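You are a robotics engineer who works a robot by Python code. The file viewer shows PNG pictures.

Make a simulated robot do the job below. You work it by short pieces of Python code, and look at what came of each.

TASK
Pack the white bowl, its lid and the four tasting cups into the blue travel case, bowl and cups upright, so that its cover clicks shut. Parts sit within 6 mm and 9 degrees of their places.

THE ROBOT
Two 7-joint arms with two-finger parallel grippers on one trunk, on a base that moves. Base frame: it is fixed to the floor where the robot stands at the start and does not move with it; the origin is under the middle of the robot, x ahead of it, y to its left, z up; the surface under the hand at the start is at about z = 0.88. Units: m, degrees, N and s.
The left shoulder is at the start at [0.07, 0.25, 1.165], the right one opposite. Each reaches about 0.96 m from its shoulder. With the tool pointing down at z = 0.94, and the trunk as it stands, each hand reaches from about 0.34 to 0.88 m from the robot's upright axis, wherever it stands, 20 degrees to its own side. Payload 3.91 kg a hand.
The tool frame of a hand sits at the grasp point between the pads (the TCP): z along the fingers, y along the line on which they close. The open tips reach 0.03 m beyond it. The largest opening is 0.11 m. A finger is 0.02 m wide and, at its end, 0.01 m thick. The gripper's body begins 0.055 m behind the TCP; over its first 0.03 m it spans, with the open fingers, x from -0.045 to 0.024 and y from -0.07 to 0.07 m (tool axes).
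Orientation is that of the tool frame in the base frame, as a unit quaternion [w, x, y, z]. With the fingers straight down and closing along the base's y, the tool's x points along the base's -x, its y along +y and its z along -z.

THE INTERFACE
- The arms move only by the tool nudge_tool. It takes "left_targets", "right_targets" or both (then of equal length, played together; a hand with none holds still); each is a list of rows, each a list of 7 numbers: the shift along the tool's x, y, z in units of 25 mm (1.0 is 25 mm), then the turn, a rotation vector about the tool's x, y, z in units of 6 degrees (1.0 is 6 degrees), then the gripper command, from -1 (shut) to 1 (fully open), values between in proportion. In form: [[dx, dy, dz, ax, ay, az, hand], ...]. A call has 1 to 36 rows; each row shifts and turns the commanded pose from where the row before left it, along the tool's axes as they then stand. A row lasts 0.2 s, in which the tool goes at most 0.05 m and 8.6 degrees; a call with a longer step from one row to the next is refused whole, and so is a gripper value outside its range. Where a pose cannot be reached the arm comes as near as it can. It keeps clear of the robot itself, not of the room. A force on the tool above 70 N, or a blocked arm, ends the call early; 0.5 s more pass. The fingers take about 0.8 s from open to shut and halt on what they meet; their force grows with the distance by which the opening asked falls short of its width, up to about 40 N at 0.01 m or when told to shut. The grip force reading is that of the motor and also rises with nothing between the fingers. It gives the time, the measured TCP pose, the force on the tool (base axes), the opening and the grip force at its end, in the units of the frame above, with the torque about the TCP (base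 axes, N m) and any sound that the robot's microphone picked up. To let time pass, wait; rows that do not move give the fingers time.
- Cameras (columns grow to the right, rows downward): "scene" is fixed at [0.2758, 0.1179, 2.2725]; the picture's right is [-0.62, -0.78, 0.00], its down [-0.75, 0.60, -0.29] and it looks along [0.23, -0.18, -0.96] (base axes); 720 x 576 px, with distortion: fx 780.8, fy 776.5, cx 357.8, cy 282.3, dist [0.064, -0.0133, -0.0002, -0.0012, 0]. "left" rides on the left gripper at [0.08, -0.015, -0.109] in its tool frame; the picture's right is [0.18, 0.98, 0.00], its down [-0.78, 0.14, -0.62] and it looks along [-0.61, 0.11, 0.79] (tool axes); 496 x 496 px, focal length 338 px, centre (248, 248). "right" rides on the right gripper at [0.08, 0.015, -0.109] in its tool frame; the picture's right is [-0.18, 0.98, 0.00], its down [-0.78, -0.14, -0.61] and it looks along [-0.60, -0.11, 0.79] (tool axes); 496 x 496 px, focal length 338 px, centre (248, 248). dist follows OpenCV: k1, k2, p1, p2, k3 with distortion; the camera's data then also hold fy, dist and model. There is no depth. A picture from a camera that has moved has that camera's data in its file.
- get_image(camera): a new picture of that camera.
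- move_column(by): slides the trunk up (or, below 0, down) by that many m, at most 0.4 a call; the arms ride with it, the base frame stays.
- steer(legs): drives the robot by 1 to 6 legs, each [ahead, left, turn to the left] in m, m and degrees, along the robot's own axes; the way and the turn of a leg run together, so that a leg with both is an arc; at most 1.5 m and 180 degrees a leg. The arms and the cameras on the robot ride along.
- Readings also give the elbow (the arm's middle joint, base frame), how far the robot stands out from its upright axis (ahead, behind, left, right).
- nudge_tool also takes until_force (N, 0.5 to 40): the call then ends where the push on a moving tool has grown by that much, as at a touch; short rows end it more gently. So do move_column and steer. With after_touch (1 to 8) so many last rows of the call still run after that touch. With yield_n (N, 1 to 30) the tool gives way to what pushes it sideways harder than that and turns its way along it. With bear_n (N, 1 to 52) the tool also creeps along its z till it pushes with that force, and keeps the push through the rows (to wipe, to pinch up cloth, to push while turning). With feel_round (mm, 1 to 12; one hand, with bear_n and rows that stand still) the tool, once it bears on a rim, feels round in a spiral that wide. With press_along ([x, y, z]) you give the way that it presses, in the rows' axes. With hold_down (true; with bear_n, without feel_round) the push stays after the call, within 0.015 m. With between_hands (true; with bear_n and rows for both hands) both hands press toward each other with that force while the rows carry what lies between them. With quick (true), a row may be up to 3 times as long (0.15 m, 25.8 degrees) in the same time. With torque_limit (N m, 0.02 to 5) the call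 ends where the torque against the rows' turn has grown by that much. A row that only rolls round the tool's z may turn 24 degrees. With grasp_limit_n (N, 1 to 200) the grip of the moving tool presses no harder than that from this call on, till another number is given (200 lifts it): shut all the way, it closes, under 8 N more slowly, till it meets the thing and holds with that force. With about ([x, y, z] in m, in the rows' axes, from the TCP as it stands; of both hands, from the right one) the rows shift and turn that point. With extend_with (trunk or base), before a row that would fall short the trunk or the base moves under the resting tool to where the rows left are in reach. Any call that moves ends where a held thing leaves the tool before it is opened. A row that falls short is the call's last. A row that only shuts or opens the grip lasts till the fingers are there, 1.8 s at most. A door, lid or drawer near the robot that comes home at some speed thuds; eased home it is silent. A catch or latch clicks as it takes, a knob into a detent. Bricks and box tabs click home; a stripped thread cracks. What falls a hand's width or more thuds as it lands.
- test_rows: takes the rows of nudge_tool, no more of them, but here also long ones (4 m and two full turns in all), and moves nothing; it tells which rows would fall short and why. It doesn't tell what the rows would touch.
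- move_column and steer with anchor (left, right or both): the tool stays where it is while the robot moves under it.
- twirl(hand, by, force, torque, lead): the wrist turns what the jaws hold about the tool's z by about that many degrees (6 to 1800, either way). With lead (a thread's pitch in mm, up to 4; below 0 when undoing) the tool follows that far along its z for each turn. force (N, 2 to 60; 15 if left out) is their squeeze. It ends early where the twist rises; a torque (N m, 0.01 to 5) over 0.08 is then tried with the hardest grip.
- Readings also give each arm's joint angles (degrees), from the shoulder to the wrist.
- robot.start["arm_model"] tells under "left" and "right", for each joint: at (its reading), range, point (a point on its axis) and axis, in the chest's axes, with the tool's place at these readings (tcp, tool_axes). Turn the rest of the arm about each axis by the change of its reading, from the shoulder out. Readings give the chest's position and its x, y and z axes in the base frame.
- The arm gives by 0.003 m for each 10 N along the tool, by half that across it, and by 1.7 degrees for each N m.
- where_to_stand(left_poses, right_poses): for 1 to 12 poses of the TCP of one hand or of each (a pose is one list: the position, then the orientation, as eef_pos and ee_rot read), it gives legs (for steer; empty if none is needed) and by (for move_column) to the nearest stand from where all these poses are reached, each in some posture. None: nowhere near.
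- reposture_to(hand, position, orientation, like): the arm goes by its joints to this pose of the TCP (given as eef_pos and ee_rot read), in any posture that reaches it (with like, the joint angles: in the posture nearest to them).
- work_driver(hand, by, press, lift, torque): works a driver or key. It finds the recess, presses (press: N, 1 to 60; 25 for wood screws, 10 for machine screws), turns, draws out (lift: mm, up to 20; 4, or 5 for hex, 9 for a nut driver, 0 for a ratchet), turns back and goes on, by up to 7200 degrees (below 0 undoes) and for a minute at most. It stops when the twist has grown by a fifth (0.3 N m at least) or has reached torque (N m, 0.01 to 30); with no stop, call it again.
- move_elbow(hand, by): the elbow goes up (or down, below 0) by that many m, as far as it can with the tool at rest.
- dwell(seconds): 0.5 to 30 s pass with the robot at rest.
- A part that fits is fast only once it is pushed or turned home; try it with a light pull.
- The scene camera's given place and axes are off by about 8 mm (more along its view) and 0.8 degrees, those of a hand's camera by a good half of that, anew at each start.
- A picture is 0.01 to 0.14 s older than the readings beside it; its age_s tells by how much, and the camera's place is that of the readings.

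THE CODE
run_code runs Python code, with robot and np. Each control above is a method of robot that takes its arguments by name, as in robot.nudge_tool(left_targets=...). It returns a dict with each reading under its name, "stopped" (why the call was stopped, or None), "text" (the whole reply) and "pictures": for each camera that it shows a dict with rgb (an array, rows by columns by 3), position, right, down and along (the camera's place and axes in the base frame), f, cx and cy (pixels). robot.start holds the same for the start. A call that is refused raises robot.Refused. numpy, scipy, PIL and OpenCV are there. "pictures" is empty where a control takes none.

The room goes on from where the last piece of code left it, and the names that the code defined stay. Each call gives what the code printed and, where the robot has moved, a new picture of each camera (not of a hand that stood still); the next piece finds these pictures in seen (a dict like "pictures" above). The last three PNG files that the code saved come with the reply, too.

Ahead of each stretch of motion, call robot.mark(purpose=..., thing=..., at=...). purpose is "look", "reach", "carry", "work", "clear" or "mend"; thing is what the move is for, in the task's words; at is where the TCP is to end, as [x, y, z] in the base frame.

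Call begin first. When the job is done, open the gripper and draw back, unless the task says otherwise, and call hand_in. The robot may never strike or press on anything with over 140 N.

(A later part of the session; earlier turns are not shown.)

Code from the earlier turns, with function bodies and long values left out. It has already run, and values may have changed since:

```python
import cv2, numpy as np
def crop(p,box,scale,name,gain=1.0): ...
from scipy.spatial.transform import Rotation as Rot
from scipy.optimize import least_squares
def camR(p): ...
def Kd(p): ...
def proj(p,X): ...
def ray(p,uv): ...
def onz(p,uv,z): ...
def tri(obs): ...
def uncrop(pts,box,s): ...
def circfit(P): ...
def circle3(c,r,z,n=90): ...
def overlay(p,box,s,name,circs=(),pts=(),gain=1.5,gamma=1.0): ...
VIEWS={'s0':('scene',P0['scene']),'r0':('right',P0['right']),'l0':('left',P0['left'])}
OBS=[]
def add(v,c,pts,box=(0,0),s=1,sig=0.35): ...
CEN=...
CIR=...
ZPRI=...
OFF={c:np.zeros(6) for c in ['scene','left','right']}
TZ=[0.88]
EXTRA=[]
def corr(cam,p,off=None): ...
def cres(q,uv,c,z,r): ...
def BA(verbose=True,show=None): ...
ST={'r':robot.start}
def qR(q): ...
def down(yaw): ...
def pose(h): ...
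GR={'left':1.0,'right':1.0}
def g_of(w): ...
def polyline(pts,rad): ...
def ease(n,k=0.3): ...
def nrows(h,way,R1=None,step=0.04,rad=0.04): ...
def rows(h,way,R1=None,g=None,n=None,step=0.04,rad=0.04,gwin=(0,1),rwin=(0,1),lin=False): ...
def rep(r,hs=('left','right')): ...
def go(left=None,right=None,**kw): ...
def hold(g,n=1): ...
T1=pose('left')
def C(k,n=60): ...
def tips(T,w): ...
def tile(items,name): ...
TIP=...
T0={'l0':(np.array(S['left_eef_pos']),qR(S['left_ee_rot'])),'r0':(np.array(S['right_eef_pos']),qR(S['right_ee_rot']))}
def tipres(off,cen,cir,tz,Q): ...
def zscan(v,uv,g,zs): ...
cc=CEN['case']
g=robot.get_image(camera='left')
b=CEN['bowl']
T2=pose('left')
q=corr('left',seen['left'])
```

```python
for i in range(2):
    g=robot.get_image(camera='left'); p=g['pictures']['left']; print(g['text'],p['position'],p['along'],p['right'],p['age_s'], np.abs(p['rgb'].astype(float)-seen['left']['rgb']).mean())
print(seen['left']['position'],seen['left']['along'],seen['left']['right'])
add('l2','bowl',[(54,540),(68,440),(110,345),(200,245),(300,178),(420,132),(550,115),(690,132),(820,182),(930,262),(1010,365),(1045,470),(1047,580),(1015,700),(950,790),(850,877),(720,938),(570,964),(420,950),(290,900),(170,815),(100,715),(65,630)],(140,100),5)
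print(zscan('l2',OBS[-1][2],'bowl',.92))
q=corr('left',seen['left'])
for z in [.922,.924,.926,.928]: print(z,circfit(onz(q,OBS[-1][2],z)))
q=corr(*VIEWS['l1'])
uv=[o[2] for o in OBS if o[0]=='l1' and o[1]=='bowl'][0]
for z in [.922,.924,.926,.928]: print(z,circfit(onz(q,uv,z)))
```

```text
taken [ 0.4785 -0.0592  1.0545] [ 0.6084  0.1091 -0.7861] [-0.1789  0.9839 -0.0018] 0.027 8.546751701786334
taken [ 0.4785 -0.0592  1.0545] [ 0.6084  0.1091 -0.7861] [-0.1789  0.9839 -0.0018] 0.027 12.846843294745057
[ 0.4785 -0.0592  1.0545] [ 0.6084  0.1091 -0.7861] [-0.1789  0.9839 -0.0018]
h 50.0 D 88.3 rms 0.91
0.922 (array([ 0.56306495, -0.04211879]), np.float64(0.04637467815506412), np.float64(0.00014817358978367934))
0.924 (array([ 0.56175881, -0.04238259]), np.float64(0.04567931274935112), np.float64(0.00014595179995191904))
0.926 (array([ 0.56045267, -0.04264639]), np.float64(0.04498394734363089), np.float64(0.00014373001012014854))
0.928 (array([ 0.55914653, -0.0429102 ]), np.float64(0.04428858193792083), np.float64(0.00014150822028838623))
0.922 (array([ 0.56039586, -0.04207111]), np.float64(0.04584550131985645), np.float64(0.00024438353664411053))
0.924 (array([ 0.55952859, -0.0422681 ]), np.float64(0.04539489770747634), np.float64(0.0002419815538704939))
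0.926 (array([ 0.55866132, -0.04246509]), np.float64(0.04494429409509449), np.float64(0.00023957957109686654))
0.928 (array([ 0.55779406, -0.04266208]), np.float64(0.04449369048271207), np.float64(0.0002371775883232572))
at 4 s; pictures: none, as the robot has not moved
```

```python
MS=[]
for v,T in (('l0',T0['l0']),('l1',T1),('l2',T2),('r0',T0['r0'])):
    c,p=VIEWS[v]; a=T[1].inv().apply(p['along']); t=T[1].inv().apply(p['position']-T[0])
    print(v,t.round(4),a.round(4),T[1].inv().apply(p['right']).round(4))
def mount(h):
    s=1 if h=='left' else -1
    a=np.array([-0.6055,s*0.1095,0.7883]);a/=np.linalg.norm(a)
    r=np.array([s*0.1095,0.6055,0]);r/=np.linalg.norm(r)
    return np.array([.0803,-s*.0148,-.1088]),Rot.from_matrix(np.array([r,np.cross(a,r),a]).T)
def fuse(h,p,T):
    t,Rm=mount(h); Rc=Rot.from_matrix(camR(p).T); Rt=Rc*Rm.inv()
    R=Rot.concatenate([Rt,T[1]]).mean()
    P=0.5*(p['position']-R.apply(t)+T[0])
    q=dict(p); q['position']=P+R.apply(t); q['right'],q['down'],q['along']=(R*Rm).as_matrix().T
    q['T']=(P,R)
    return q
for v,T in (('l0',T0['l0']),('l1',T1),('l2',T2),('r0',T0['r0'])):
    c,p=VIEWS[v]; VIEWS[v]=(c,fuse(c,p,T)); print(v,VIEWS[v][1]['T'][0].round(4))
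for v in T0: T0[v]=VIEWS[v][1]['T']
VN={}
def vcorr(v,off=None,vn=None):
    c,p=VIEWS[v]; q=corr(c,p,off)
    n=(VN if vn is None else vn).get(v)
    if n is None: return q
    P=p['T'][0]; dR=Rot.from_rotvec(n[3:])
    q['position']=P+dR.apply(q['position']-P)+n[:3]
    for k in ('right','down','along'): q[k]=dR.apply(q[k])
    return q
def proj(p,X):
    X=np.atleast_2d(np.array(X,float)); Xc=(X-p['position'])@np.array([p['right'],p['down'],p['along']]).T
    x=Xc[:,0]/Xc[:,2];y=Xc[:,1]/Xc[:,2]
    if 'dist' in p:
        k1,k2,p1,p2,k3=p['dist'];r2=x*x+y*y;f=1+k1*r2+k2*r2*r2
        x,y=x*f+2*p1*x*y+p2*(r2+2*x*x),y*f+p1*(r2+2*y*y)+2*p2*x*y
    return np.c_[p['f']*x+p['cx'],p.get('fy',p['f'])*y+p['cy']]
def tipres(off,cen,cir,tz,Q):
    hx,zt=cen['tipA'];dy,x0=cen['tipB'];R=[]
    for v in TIP:
        p,Rr=T0[v]
        X=np.array([p+Rr.apply([x0+x,y,zt]) for y in (-.055-dy,.055+dy) for x in (hx,-hx)])
        R.append(((proj(corr(*VIEWS[v],off),X)-TIP[v])/0.5).ravel())
    R.append([(hx-.01)/.001,(zt-.03)/.0007,dy/.0005,x0/.0003])
    return np.concatenate(R)
EXTRA[0]=tipres
def BA(verbose=True,show=None,only=None):
    cams=list(OFF);cg=list(CEN);ck=list(CIR)
    used={o[0] for o in OBS}
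    hv=[v for v,(c,p) in VIEWS.items() if c!='scene' and v in used]
    x0=np.r_[np.concatenate([OFF[c] for c in cams]),np.concatenate([CEN[g] for g in cg]),np.concatenate([CIR[k][1:] for k in ck]),np.concatenate([VN.get(v,np.zeros(6)) for v in hv]),TZ[0]]
    def un(x):
        off={c:x[6*i:6*i+6] for i,c in enumerate(cams)};j=18
        cen={g:x[j+2*i:j+2*i+2] for i,g in enumerate(cg)};j+=2*len(cg)
        cir={k:x[j+2*i:j+2*i+2] for i,k in enumerate(ck)};j+=2*len(ck)
        vn={v:x[j+6*i:j+6*i+6] for i,v in enumerate(hv)}
        return off,cen,cir,vn,x[-1]
    cache={}
    def f(x,det=False):
        off,cen,cir,vn,tz=un(x);R=[];Q={};KQ={}
        for v in used:
            key=(v,off[VIEWS[v][0]].tobytes(),vn[v].tobytes() if v in vn else 0)
            if key not in cache: cache[key]=vcorr(v,off,vn)
            Q[v]=cache[key];KQ[v]=key
        for i,(v,k,uv,sig) in enumerate(OBS):
            key=(i,KQ[v],cen[CIR[k][0]].tobytes(),cir[k].tobytes())
            if key not in cache: cache[key]=cres(Q[v],uv,cen[CIR[k][0]],*cir[k])
            e=cache[key]; R.append(e/sig)
            if det and show is not None and v in show: print('  ',v,k,len(e),'rms %.2f'%np.sqrt((e**2).mean()),end=';')
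        for c in cams:
            s=1 if c=='scene' else .55
            R.append(off[c]/(s*np.array([.005,.005,.008,.009,.009,.009])))
        for v in hv: R.append(vn[v]/np.array([.0005,.0005,.0005,.0015,.0015,.0015]))
        for k,pr in ZPRI.items():
            R.append([(cir[k][0]-tz-pr[1])/pr[2]] if pr[0]=='T' else [(cir[k][0]-pr[0])/pr[1]])
        R.append([(tz-0.88)/0.005])
        for fn in EXTRA: R.append(np.atleast_1d(fn(off,cen,cir,tz,Q)))
        R.append((x-x0)/1.0)
        return np.concatenate(R)
    r=least_squares(f,x0,x_scale=0.001,loss='soft_l1',f_scale=2.0,max_nfev=30)
    sd=np.sqrt(np.diag(np.linalg.inv(r.jac.T@r.jac)))
    off,cen,cir,vn,tz=un(r.x);so,sce,sci,_,stz=un(sd)
    for c in cams: OFF[c]=off[c].copy()
    for g in cg: CEN[g]=cen[g].copy()
    for k in ck: CIR[k][1:]=list(cir[k])
    for v in hv: VN[v]=vn[v].copy()
    TZ[0]=tz
    if verbose:
        f(r.x,True);print()
        for c in cams: print(c,(off[c][:3]*1000).round(1),np.degrees(off[c][3:]).round(2),'sd',(so[c][:3]*1000).round(1),np.degrees(so[c][3:]).round(2))
        for v in hv:
            if show and v in show: print(v,'TCP',(VIEWS[v][1]['T'][0]+vn[v][:3]).round(4),(vn[v][:3]*1000).round(1),np.degrees(vn[v][3:]).round(2))
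        print('table %.4f +- %.4f'%(tz,stz),'tip',CEN['tipA'].round(4))
        for k in ck:
            if only and k not in only: continue
            g=CIR[k][0];print(f"{k:11s} c {cen[g].round(4)} +-{(sce[g]*1000).round(1)} z {cir[k][0]:.4f} +-{sci[k][0]*1000:.1f} h {1000*(cir[k][0]-tz):.1f} D {2000*cir[k][1]:.1f} +-{2000*sci[k][1]:.1f}")
add('l1','casebase',[(178,10),(197,110),(207,220),(197,350),(165,470),(100,565),(10,643)],(0,0),8)
BA(show=['l0','l1','l2','r0'])
```

```text
l0 [ 0.0809 -0.0151 -0.1091] [-0.6062  0.1089  0.7878] [1.774e-01 9.841e-01 5.000e-04]
l1 [ 0.0814 -0.0169 -0.1075] [-0.6045  0.1087  0.7892] [1.771e-01 9.842e-01 1.000e-04]
l2 [ 0.08   -0.0154 -0.1079] [-0.607   0.1079  0.7873] [0.1769 0.9843 0.0014]
r0 [ 0.0802  0.0141 -0.1093] [-0.605  -0.1078  0.7889] [-0.1778  0.9841 -0.0019]
l0 [0.6068 0.0484 1.1474]
l1 [ 0.5559 -0.0456  1.0167]
l2 [ 0.5589 -0.044   0.9464]
r0 [ 0.3948 -0.4171  1.196 ]
   r0 lip 13 rms 0.24;   r0 casebase 8 rms 0.33;   r0 yellow 12 rms 0.17;   r0 green 11 rms 0.47;   r0 red 7 rms 0.15;   l0 bowl 11 rms 0.25;   l0 red 9 rms 0.34;   l0 coverbase 8 rms 0.24;   l0 covertop 12 rms 0.71;   l0 coverknob 8 rms 0.30;   l0 lid 10 rms 0.33;   l0 lidknob 4 rms 0.19;   l0 lidring 10 rms 0.36;   l1 bowl 21 rms 0.44;   l1 red 7 rms 0.46;   l2 bowl 23 rms 0.27;   l1 casebase 7 rms 0.20;
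scene [-13.7   0.5   2.5] [ 0.65 -0.32 -0.32] sd [6.2 4.2 2.8] [0.17 0.25 0.1 ]
left [-0.1 -2.1 -2.7] [0.14 0.16 0.8 ] sd [0.4 0.6 1.4] [0.12 0.13 0.09]
right [ 2.7 -1.1  1.5] [-0.01 -0.06 -0.13] sd [0.5 0.7 1.4] [0.15 0.15 0.1 ]
r0 TCP [ 0.3949 -0.417   1.196 ] [ 0.1  0.1 -0. ] [-0.02 -0.01  0.02]
l0 TCP [0.607  0.0486 1.1478] [0.1 0.2 0.3] [ 0.04 -0.01 -0.02]
l1 TCP [ 0.556  -0.0462  1.0163] [ 0.1 -0.6 -0.4] [ 0.03  0.01 -0.01]
l2 TCP [ 0.5584 -0.0438  0.9465] [-0.5  0.2  0.1] [-0.03  0.02  0.  ]
table 0.8793 +- 0.0018 tip [0.0096 0.0299]
green       c [ 0.6343 -0.3105] +-[1.2 0.6] z 0.9270 +-1.8 h 47.7 D 77.5 +-0.4
yellow      c [ 0.465  -0.4033] +-[1.1 0.7] z 0.9215 +-2.1 h 42.2 D 58.4 +-0.3
red         c [ 0.627  -0.1661] +-[1.  0.6] z 0.9157 +-1.7 h 36.4 D 48.0 +-0.2
brown       c [ 0.4344 -0.049 ] +-[1.4 1.5] z 0.9350 +-10.0 h 55.7 D 66.8 +-0.8
bowl        c [ 0.559  -0.0424] +-[0.9 0.4] z 0.9268 +-1.5 h 47.5 D 89.8 +-0.3
lip         c [ 0.505 -0.241] +-[0.9 0.5] z 0.9205 +-1.6 h 41.2 D 100.5 +-0.3
casebase    c [ 0.505 -0.241] +-[0.9 0.5] z 0.8793 +-1.8 h 0.0 D 105.7 +-0.5
coverbase   c [0.8353 0.1622] +-[1.6 1. ] z 0.8793 +-1.8 h 0.0 D 106.1 +-0.8
covertop    c [0.8353 0.1622] +-[1.6 1. ] z 0.9218 +-1.8 h 42.5 D 107.0 +-0.7
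coverknob   c [0.8353 0.1622] +-[1.6 1. ] z 0.9385 +-1.8 h 59.2 D 24.5 +-0.6
lid         c [0.6621 0.2844] +-[1.3 1.2] z 0.8797 +-2.0 h 0.4 D 81.5 +-0.5
lidring     c [0.6621 0.2844] +-[1.3 1.2] z 0.8809 +-2.0 h 1.6 D 76.3 +-0.4
lidknob     c [0.6621 0.2844] +-[1.3 1.2] z 0.8998 +-1.9 h 20.5 D 19.3 +-0.4
at 4 s; pictures: none, as the robot has not moved
```

```python
EST={'left':(VIEWS['l2'][1]['T'][0]+VN['l2'][:3],down(0.05)),'right':(VIEWS['r0'][1]['T'][0],down(0))}
def rawpose(h): r=ST['r']; return np.array(r[h+'_eef_pos'],float),qR(r[h+'_ee_rot'])
def pose(h): return EST[h]
def play(T,rw):
    p,R=T
    for x in rw:
        p=p+R.apply(np.array(x[:3])*.025); R=R*Rot.from_rotvec(np.radians(np.array(x[3:6])*6))
    return p,R
def go(left=None,right=None,**kw):
    a={}
    if left is not None: a['left_targets']=left
    if right is not None: a['right_targets']=right
    r=robot.nudge_tool(**a,**kw); hs=[]
    ST['r']=r
    for h,x in (('left',left),('right',right)):
        if x is None: continue
        hs.append(h); GR[h]=x[-1][6]
        m=rawpose(h); c=play(EST[h],x)
        if r['stopped'] or 'until_force' in kw or 'bear_n' in kw or 'yield_n' in kw or np.linalg.norm(m[0]-c[0])>.005: EST[h]=m
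        else: EST[h]=(0.6*c[0]+0.4*m[0],Rot.concatenate([c[1],m[1]]).mean([.6,.4]))
        print('  pred',h,c[0].round(4),'est',EST[h][0].round(4))
    rep(r,hs)
    extra=[l for l in r['text'].split('\n') if not any(l.startswith(s) for s in ('clock','left_','right_','trunk','robot x','stands','chest','left joints','right joints'))]
    if extra: print('  TEXT',extra)
    return r
def snap(v,h,pic=None):
    if h=='scene': VIEWS[v]=(h,pic or seen[h])
    else: VIEWS[v]=(h,fuse(h,pic or seen[h],rawpose(h)))
    return vcorr(v)
b=CEN['bowl']
rw=rows('left',[[b[0],b[1],.9494]],down(0),g=g_of(.100),n=2)+hold(-1)
r=go(left=rw,grasp_limit_n=14)
if 0.083<r['left_opening']<0.093:
    c=CEN['case']
    robot.mark(purpose='carry',thing='white bowl',at=[c[0],c[1],.9525])
    r=go(left=rows('left',[[b[0],b[1],1.035],[c[0],c[1],1.035],[c[0],c[1],1.012]],down(0),step=.035))
```

```text
pred left [ 0.559  -0.0424  0.9494] est [ 0.5591 -0.0423  0.9504]
t 6.3 stopped None {}
  left [0.5592, -0.0421, 0.9519] yaw,pitch,roll [ 0.11  0.11 -0.34] F [-0.4, -0.4, -0.5] M [0.03, 0.07, -0.02] open 0.0884 gf 11.9 J [86.1, 12.9, -88.5, 91.6, 86.2, -90.4, 78.7] elb [0.4654, 0.3199, 1.1373]
  pred left [ 0.505 -0.241  1.012] est [ 0.5048 -0.2402  1.0122]
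t 9.2 stopped None {}
  left [0.5045, -0.2391, 1.0124] yaw,pitch,roll [ 0.    0.34 -0.11] F [-0.1, 0.2, -1.9] M [0.04, -0.01, 0.03] open 0.0884 gf 12.0 J [92.5, -14.6, -86.4, 70.7, 91.3, -93.3, 85.4] elb [0.4512, 0.1331, 1.1818]
at 9 s; pictures: scene, left
```

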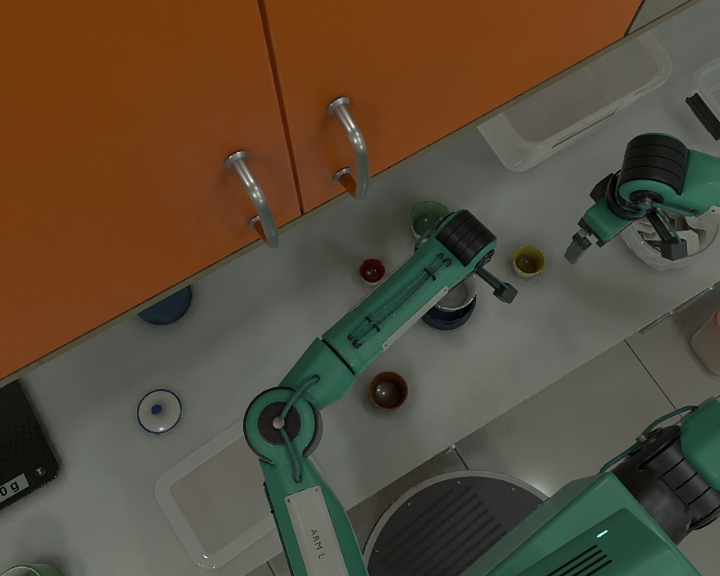

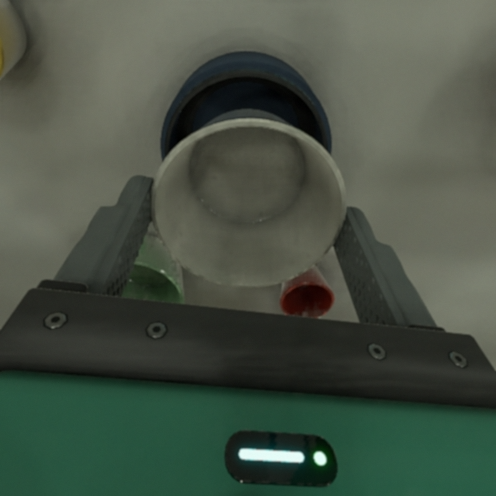

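```python
q=snap('l3','left'); T=VIEWS['l3'][1]['T']; print(T[0])
held=circle3(T[0][:2],.0449,T[0][2]-.030+.007,60)
overlay(q,(135,40,365,330),4,'a.png',[C('lip'),C('casebase'),held,C('red'),C('green')],gain=1.7,gamma=0.7)
p=robot.get_image(camera='right')['pictures']['right']; print(p['position'])
qr=snap('r1','right',p)
overlay(qr,(330,70,496,260),6,'b.png',[C('lip'),held],gain=1.5,gamma=0.8)
```

```text
[ 0.50437629 -0.23982506  1.01188225]
[ 0.3144 -0.4027  1.3051]
at 9 s; pictures: a.png, b.png
```

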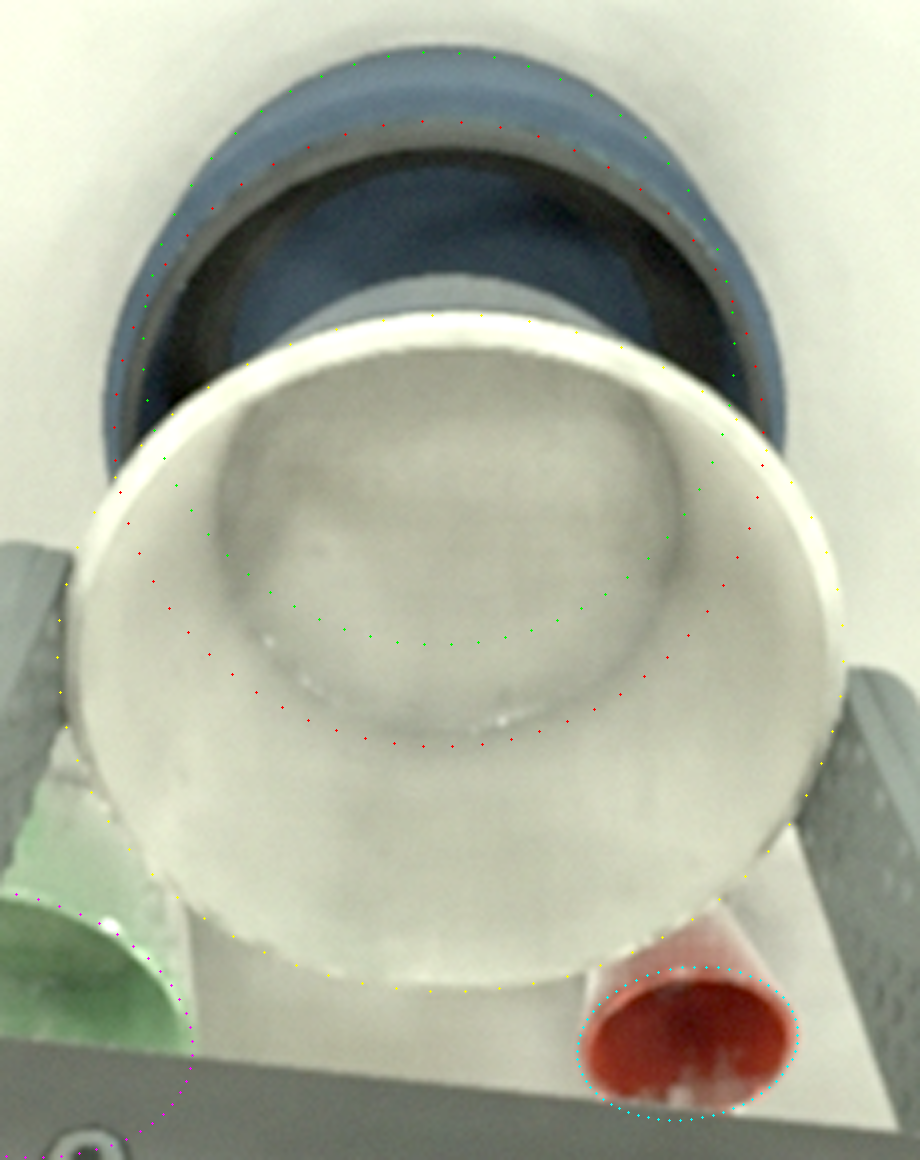

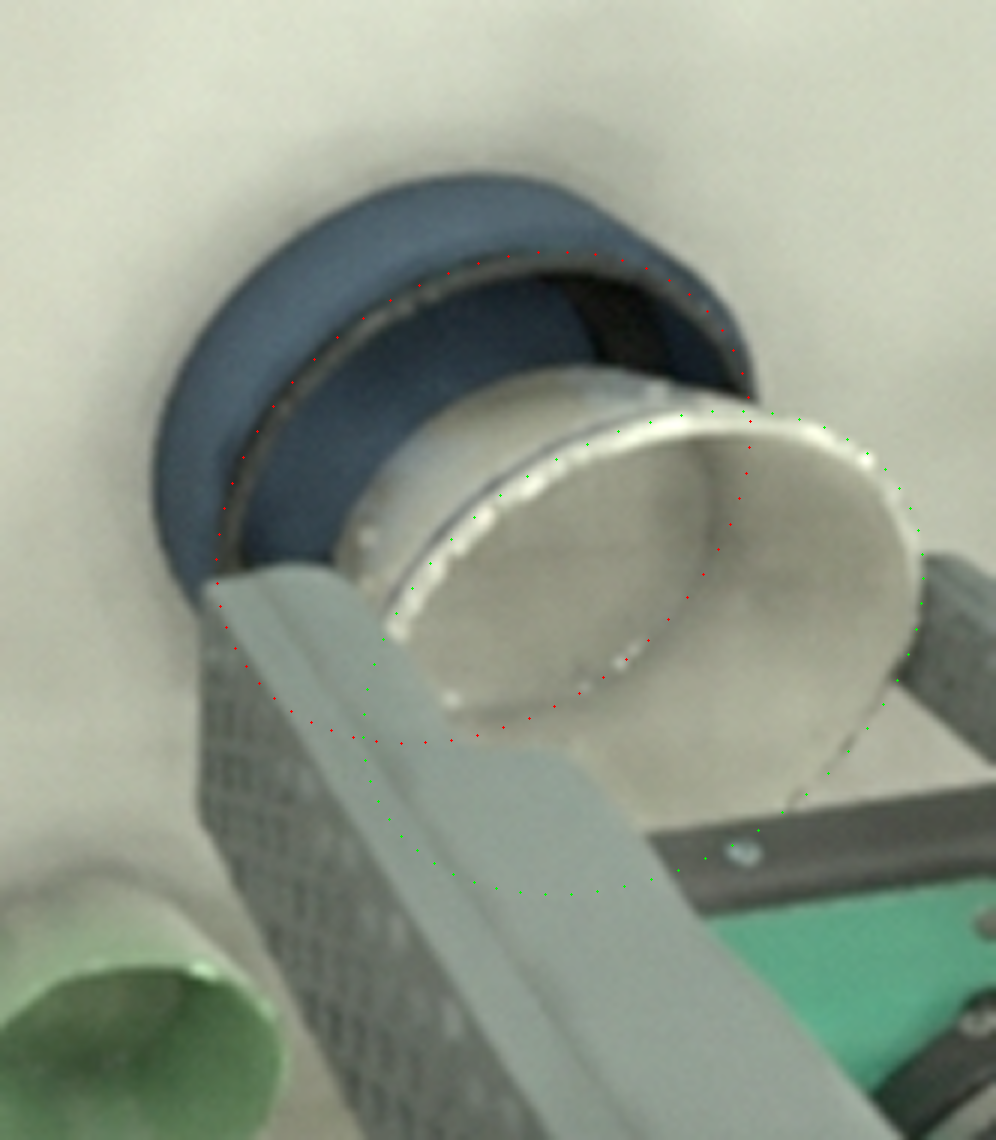

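```python
B=(135,40)
add('l3','casebase',[(215,150),(280,93),(360,56),(440,44),(530,57),(610,100),(675,160)],B,4)
add('l3','lip',[(119,430),(130,335),(165,262),(240,183),(330,135),(440,118),(550,138),(640,183),(715,262),(755,340),(769,420)],B,4,0.5)
add('l3','red',[(582,1050),(600,1003),(650,975),(705,968),(760,982),(795,1030),(775,1085)],B,4,0.5)
add('l3','green',[(10,889),(70,902),(130,935),(172,985),(192,1040)],B,4,0.5)
CIR['shoulder']=['case',.913,.053]
add('l3','shoulder',[(104,400),(112,335),(132,278),(108,465),(789,410),(780,340),(755,280),(725,233),(250,150),(340,103),(440,87),(540,102),(630,145)],B,4,0.6)
add('r1','shoulder',[(690,268),(725,300),(748,345),(759,395)],(330,70),6,0.5)
add('r1','casebase',[(152,490),(170,400),(230,305),(310,230),(400,184),(480,172),(550,183),(175,575)],(330,70),6)
BA(show=['l3','r1'],only=['lip','casebase','shoulder','bowl','green','red','covertop'])
c=CEN['case']
r=go(left=rows('left',[[c[0],c[1],.964]],down(0),n=5))
r=go(left=rows('left',[[c[0],c[1],.948]],down(0),n=8,lin=True),until_force=3)
```

```text
l3 casebase 7 rms 0.35;   l3 lip 11 rms 0.45;   l3 red 7 rms 0.55;   l3 green 5 rms 0.50;   l3 shoulder 13 rms 0.71;   r1 shoulder 4 rms 0.21;   r1 casebase 8 rms 0.35;
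scene [-14.5   0.3   3.8] [ 0.63 -0.29 -0.26] sd [6.1 4.2 2.5] [0.17 0.24 0.09]
left [-0.  -2.3 -2.6] [0.09 0.14 0.76] sd [0.4 0.6 1.4] [0.11 0.12 0.08]
right [ 2.7 -0.9  1.5] [ 0.08 -0.05 -0.05] sd [0.4 0.6 1.4] [0.13 0.11 0.09]
l3 TCP [ 0.5046 -0.2399  1.0117] [ 0.3 -0.  -0.2] [-0.03 -0.03  0.07]
r1 TCP [ 0.3946 -0.4172  1.1959] [ 0.  -0.1  0. ] [-0.01 -0.01 -0.01]
table 0.8805 +- 0.0016 tip [0.0096 0.0299]
green       c [ 0.634  -0.3103] +-[1.1 0.5] z 0.9267 +-1.6 h 46.2 D 77.4 +-0.3
red         c [ 0.6269 -0.1659] +-[0.9 0.4] z 0.9161 +-1.5 h 35.6 D 47.9 +-0.2
bowl        c [ 0.559  -0.0424] +-[0.9 0.4] z 0.9268 +-1.5 h 46.3 D 89.8 +-0.3
lip         c [ 0.5047 -0.2406] +-[0.9 0.4] z 0.9209 +-1.5 h 40.4 D 100.3 +-0.3
casebase    c [ 0.5047 -0.2406] +-[0.9 0.4] z 0.8805 +-1.5 h 0.1 D 106.3 +-0.3
covertop    c [0.8345 0.1618] +-[1.5 0.9] z 0.9228 +-1.7 h 42.3 D 106.7 +-0.7
shoulder    c [ 0.5047 -0.2406] +-[0.9 0.4] z 0.9179 +-1.6 h 37.5 D 106.2 +-0.3
  pred left [ 0.5047 -0.2406  0.964 ] est [ 0.5046 -0.2404  0.9634]
t 10.6 stopped None {}
  left [0.5044, -0.2402, 0.9626] yaw,pitch,roll [-0.11 -0.    0.34] F [-0.3, 0.6, -0.4] M [-0.05, 0.02, 0.03] open 0.0884 gf 11.7 J [89.0, -14.8, -90.0, 70.7, 88.8, -90.0, 85.5] elb [0.4538, 0.1269, 1.158]
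  pred left [ 0.5047 -0.2406  0.948 ] est [ 0.5046 -0.2407  0.9572]
t 12.2 stopped stopped in row 5 (left hand): the force on the tool changed by as much as was asked; the commanded pose now lies on the row's line, as far along as the tool got {}
  left [0.5046, -0.2407, 0.9572] yaw,pitch,roll [0.   0.   0.11] F [0.0, -0.5, 0.5] M [-0.13, -0.02, 0.01] open 0.0884 gf 11.8 J [88.4, -14.7, -90.3, 70.8, 88.3, -89.5, 85.5] elb [0.4514, 0.1295, 1.1528]
  TEXT ["stopped in row 5 (left hand): the force on the tool changed by as much as was asked; the commanded pose now lies on the row's line, as far along as the tool got"]
at 12 s; pictures: scene, left
```

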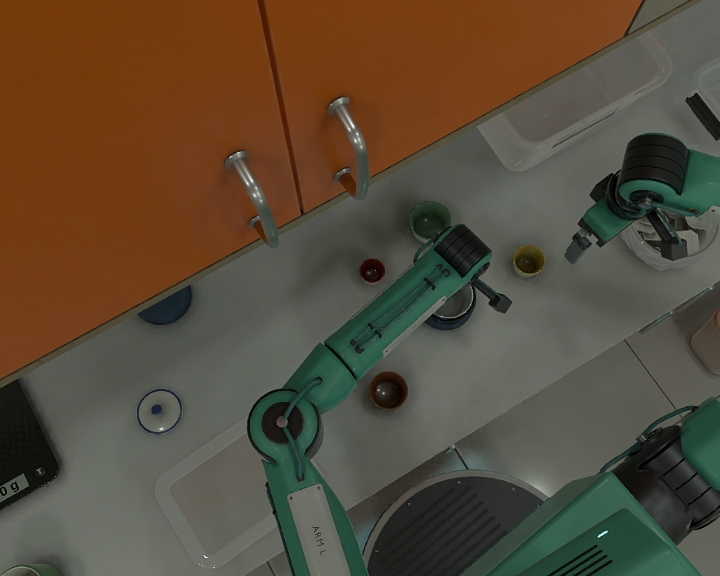

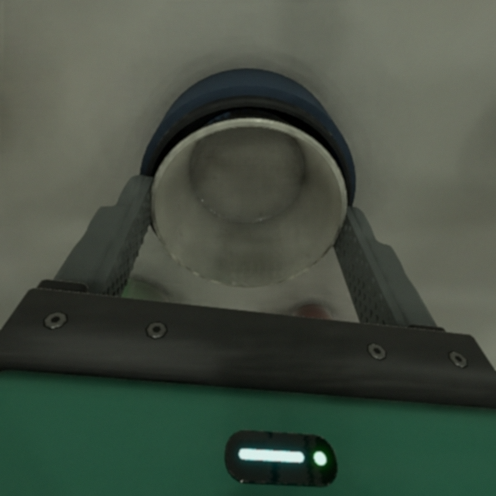

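```python
q=snap('l4','left'); T=VIEWS['l4'][1]['T']; print(T[0])
held=circle3(T[0][:2],.0449,T[0][2]-.030+.007,60)
overlay(q,(130,60,370,300),4.5,'a.png',[C('lip'),C('casebase'),held,C('shoulder')],gain=1.7,gamma=0.6)
p=robot.get_image(camera='right')['pictures']['right']
qr=snap('r2','right',p)
overlay(qr,(340,85,480,215),8,'b.png',[C('lip'),held],gain=1.5,gamma=0.7)
overlay(vcorr('l3'),(150,40,350,170),6,'c.png',[circle3(CEN['case'],.0385,z) for z in (.883,.887)],gain=2.5,gamma=0.6)
```

```text
[ 0.50479384 -0.24125699  0.9573651 ]
at 12 s; pictures: a.png, b.png, c.png
```

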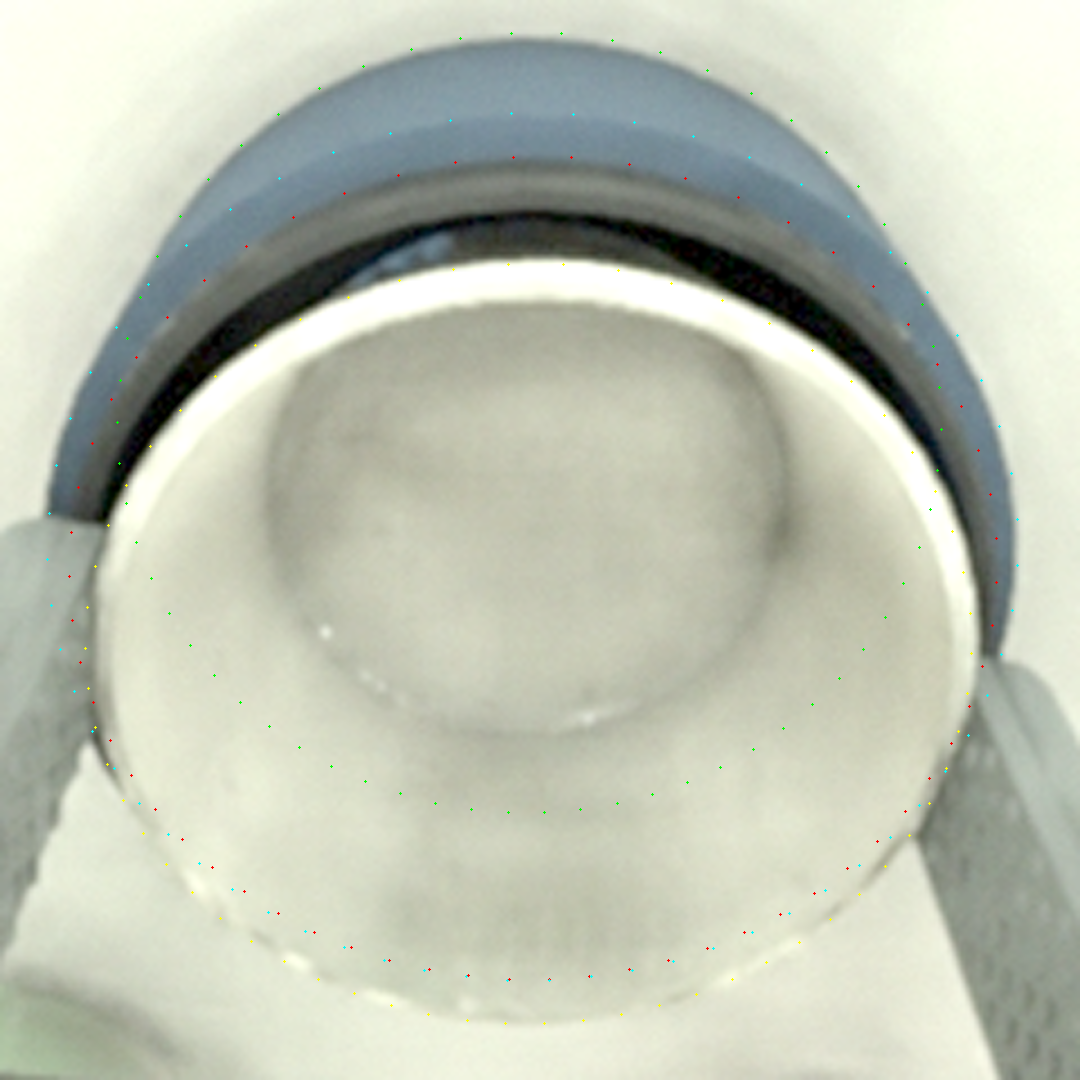

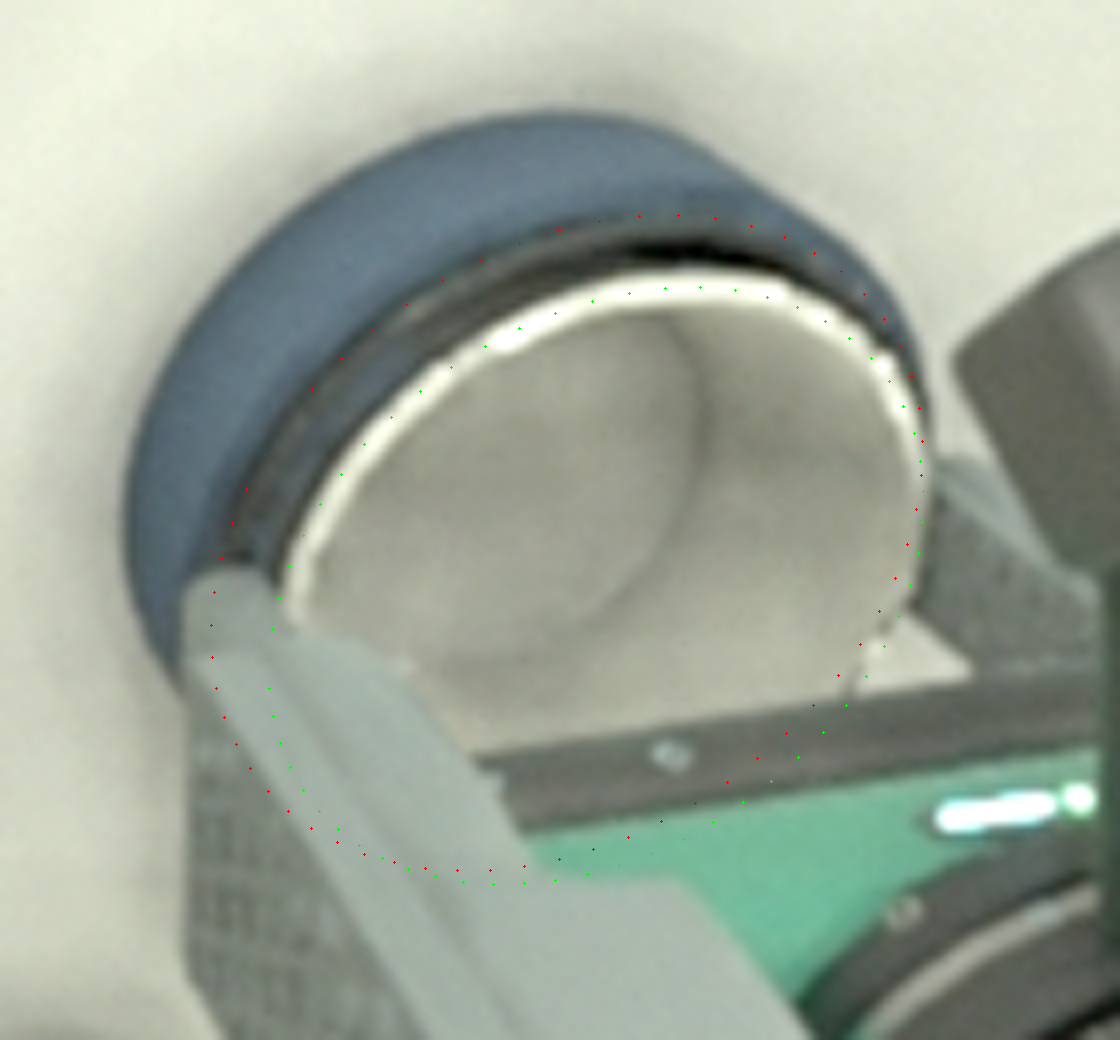

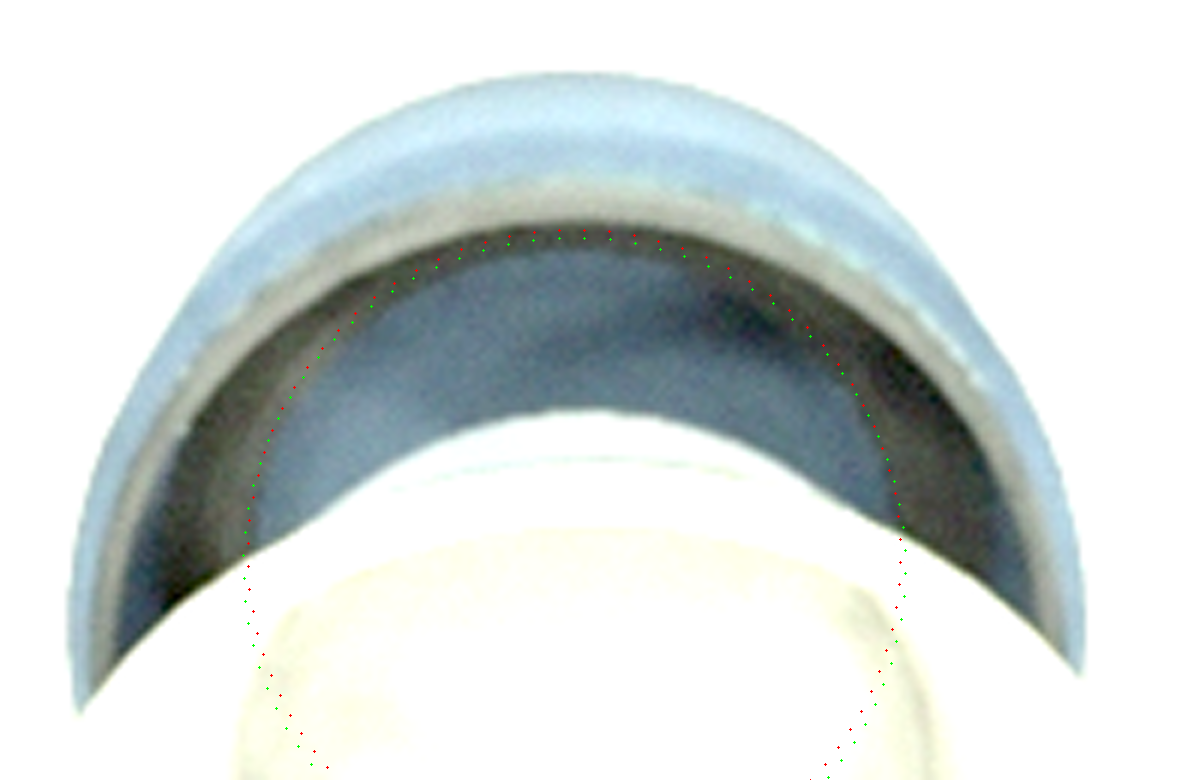

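```python
c=CEN['case'];gr=CEN['green'];br=CEN['brown']
Lw=[[c[0],c[1],1.03],[br[0],br[1],1.03],[br[0],br[1],1.0]]
Rw=[[.45,-.41,1.10],[gr[0],gr[1],1.05],[gr[0],gr[1],1.0]]
rr=rows('right',Rw,down(0),g=g_of(.097),n=14,rad=.08)
print(robot.test_rows(right_targets=rr)['text'])
print(robot.test_rows(right_targets=rows('right',Rw+[[gr[0],gr[1],.95],[gr[0],gr[1],1.03],[c[0],c[1],1.03],[c[0],c[1],.96],[c[0],c[1],1.03],[.465,-.403,1.0],[.465,-.403,.945]],down(0),n=36))['text'])
print(np.abs(np.array(rr)[:,:3]).max(), [np.linalg.norm(x[:3]).round(2) for x in np.array(rr)])
robot.mark(purpose='clear',thing='white bowl',at=[c[0],c[1],1.03])
r=go(left=hold(g_of(.100)))
robot.mark(purpose='reach',thing='green cup (right hand), brown cup (left hand)',at=[gr[0],gr[1],.951])
GR['left']=g_of(.100)
r=go(left=rows('left',Lw,down(0),g=g_of(.088),n=14,gwin=(.3,1)),right=rr)
```

```text
every row is in reach
right hand would fall short: row 19, 20, 21, 22, 23 (row 19: the arm would meet the other arm; short by 0.03 m and 0.0 degrees; another posture of the arm reaches the last pose; with extend_with the robot looks for a place from which the rows are in reach)
1.216632851005368 [np.float64(0.21), np.float64(0.51), np.float64(0.85), np.float64(1.18), np.float64(1.42), np.float64(1.42), np.float64(1.42), np.float64(1.42), np.float64(1.42), np.float64(1.42), np.float64(1.18), np.float64(0.84), np.float64(0.51), np.float64(0.21)]
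  pred left [ 0.5046 -0.2407  0.9572] est [ 0.5048 -0.2403  0.957 ]
t 13.3 stopped None {}
  left [0.5051, -0.2396, 0.9568] yaw,pitch,roll [-0.    0.11  0.23] F [0.2, 0.0, 0.3] M [0.01, 0.01, 0.0] open 0.1003 gf 0.1 J [88.4, -14.6, -90.3, 70.8, 88.4, -89.6, 85.5] elb [0.4496, 0.1284, 1.1512]
  pred left [ 0.4344 -0.0488  1.    ] est [ 0.4344 -0.0485  0.9998]
  pred right [ 0.634  -0.3103  1.    ] est [ 0.6336 -0.3095  1.0009]
t 17.7 stopped None {}
  left [0.4344, -0.048, 0.9996] yaw,pitch,roll [ 0.   -0.11 -0.  ] F [-0.2, -0.3, 0.6] M [0.02, -0.02, 0.01] open 0.0877 gf 0.0 J [90.1, 13.1, -85.5, 111.6, 91.4, -94.2, 98.5] elb [0.4633, 0.3245, 1.1664]
  right [0.633, -0.3084, 1.0022] yaw,pitch,roll [-0.    0.34  0.11] F [0.0, 0.0, -0.9] M [0.0, 0.02, 0.01] open 0.0969 gf 0.1 J [-54.3, 141.4, 39.7, 92.4, -61.1, 65.8, -145.0] elb [0.3394, -0.489, 1.3408]
at 18 s; pictures: scene, right, left
```

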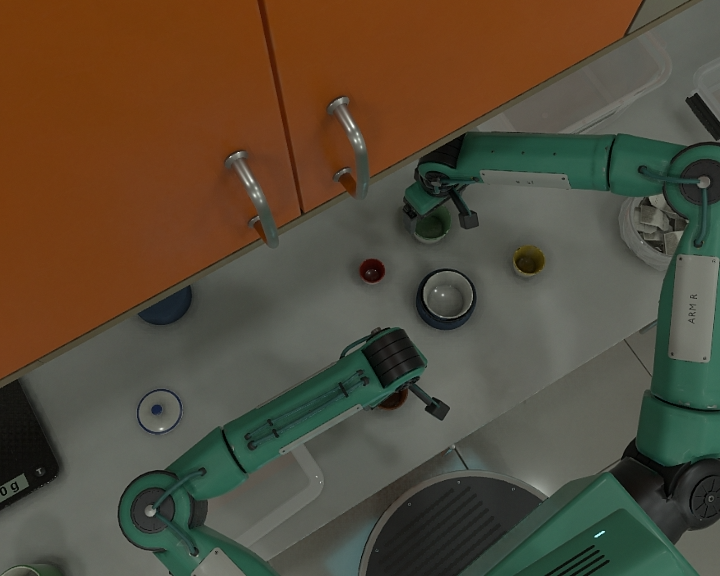

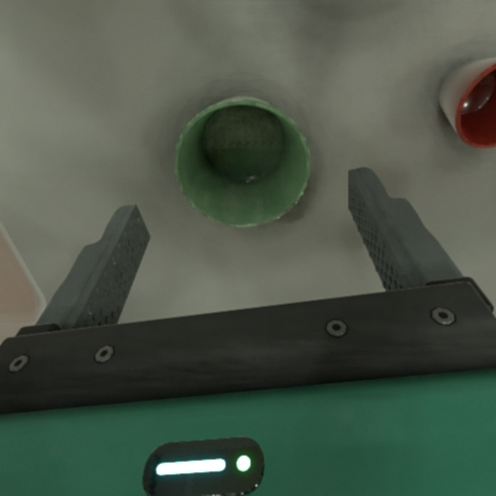

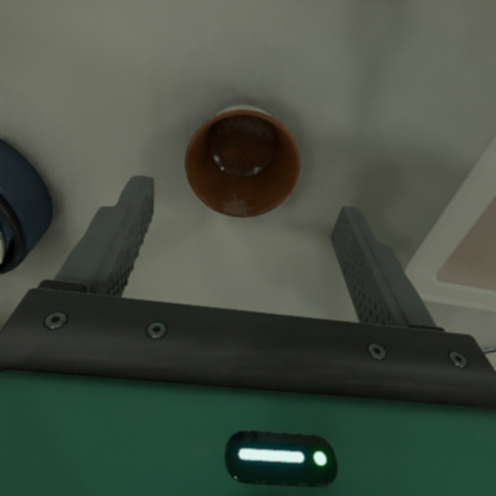

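```python
from scipy.ndimage import map_coordinates, gaussian_filter
def edges(q,c,z,r,arc=(0,360),n=36,win=(-3,4),chroma=False,sm=0.8,sign=0):
    a=np.radians(np.linspace(arc[0],arc[1],n,endpoint=(arc[1]-arc[0])<360))
    X=lambda rr:np.c_[c[0]+rr*np.cos(a),c[1]+rr*np.sin(a),np.full(n,z)]
    u=proj(q,X(r)); da=1e-3
    t=proj(q,np.c_[c[0]+r*np.cos(a+da),c[1]+r*np.sin(a+da),np.full(n,z)])-u; t/=np.linalg.norm(t,axis=1)[:,None]
    nn=np.c_[t[:,1],-t[:,0]]; o=proj(q,X(r*1.02))-u; nn*=np.sign((nn*o).sum(1))[:,None]
    im=cv2.cvtColor(q['rgb'],cv2.COLOR_RGB2LAB).astype(float)
    w=np.array([0.0,1,1]) if chroma else np.array([1.,1.5,1.5])
    im=np.stack([gaussian_filter(im[...,k],sm) for k in range(3)],-1)
    s=np.arange(win[0]-1,win[1]+1.01,.1); out=[]
    for i in range(n):
        if not(2<u[i,0]<im.shape[1]-3 and 2<u[i,1]<im.shape[0]-3): continue
        pr=0
        for dt in (-2,-1,0,1,2):
            P=u[i]+s[:,None]*nn[i]+dt*t[i]*0.7
            pr=pr+np.stack([map_coordinates(im[...,k],[P[:,1],P[:,0]],order=1,mode='nearest') for k in range(3)],-1)/5
        d=(pr[20:]-pr[:-20])*w
        gm=np.linalg.norm(d,axis=1) if sign==0 else sign*d[:,0]
        j=np.argmax(gm)
        if 0<j<len(gm)-1 and gm[j]>2: out.append(u[i]+s[j+10]*nn[i])
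    return np.array(out)
ql=snap('l5','left');qr=snap('r3','right');qs=snap('s2','scene')
CIR['brown'][1:]=[.924,.034]; ZPRI.pop('brown')
overlay(ql,(175,95,310,225),7,'a.png',[C('brown')],gain=1.8,gamma=.8)
overlay(qr,(165,85,322,238),6,'b.png',[C('green')],gain=1.6,gamma=.8)
CEN['bowl2']=CEN['case'].copy();CIR['bowl2']=['bowl2',.9325,.0449]
overlay(qs,(405,255,490,340),11,'c.png',[C('bowl2'),C('lip')],gain=1.6,gamma=.7)
```

```text
at 18 s; pictures: a.png, b.png, c.png
```

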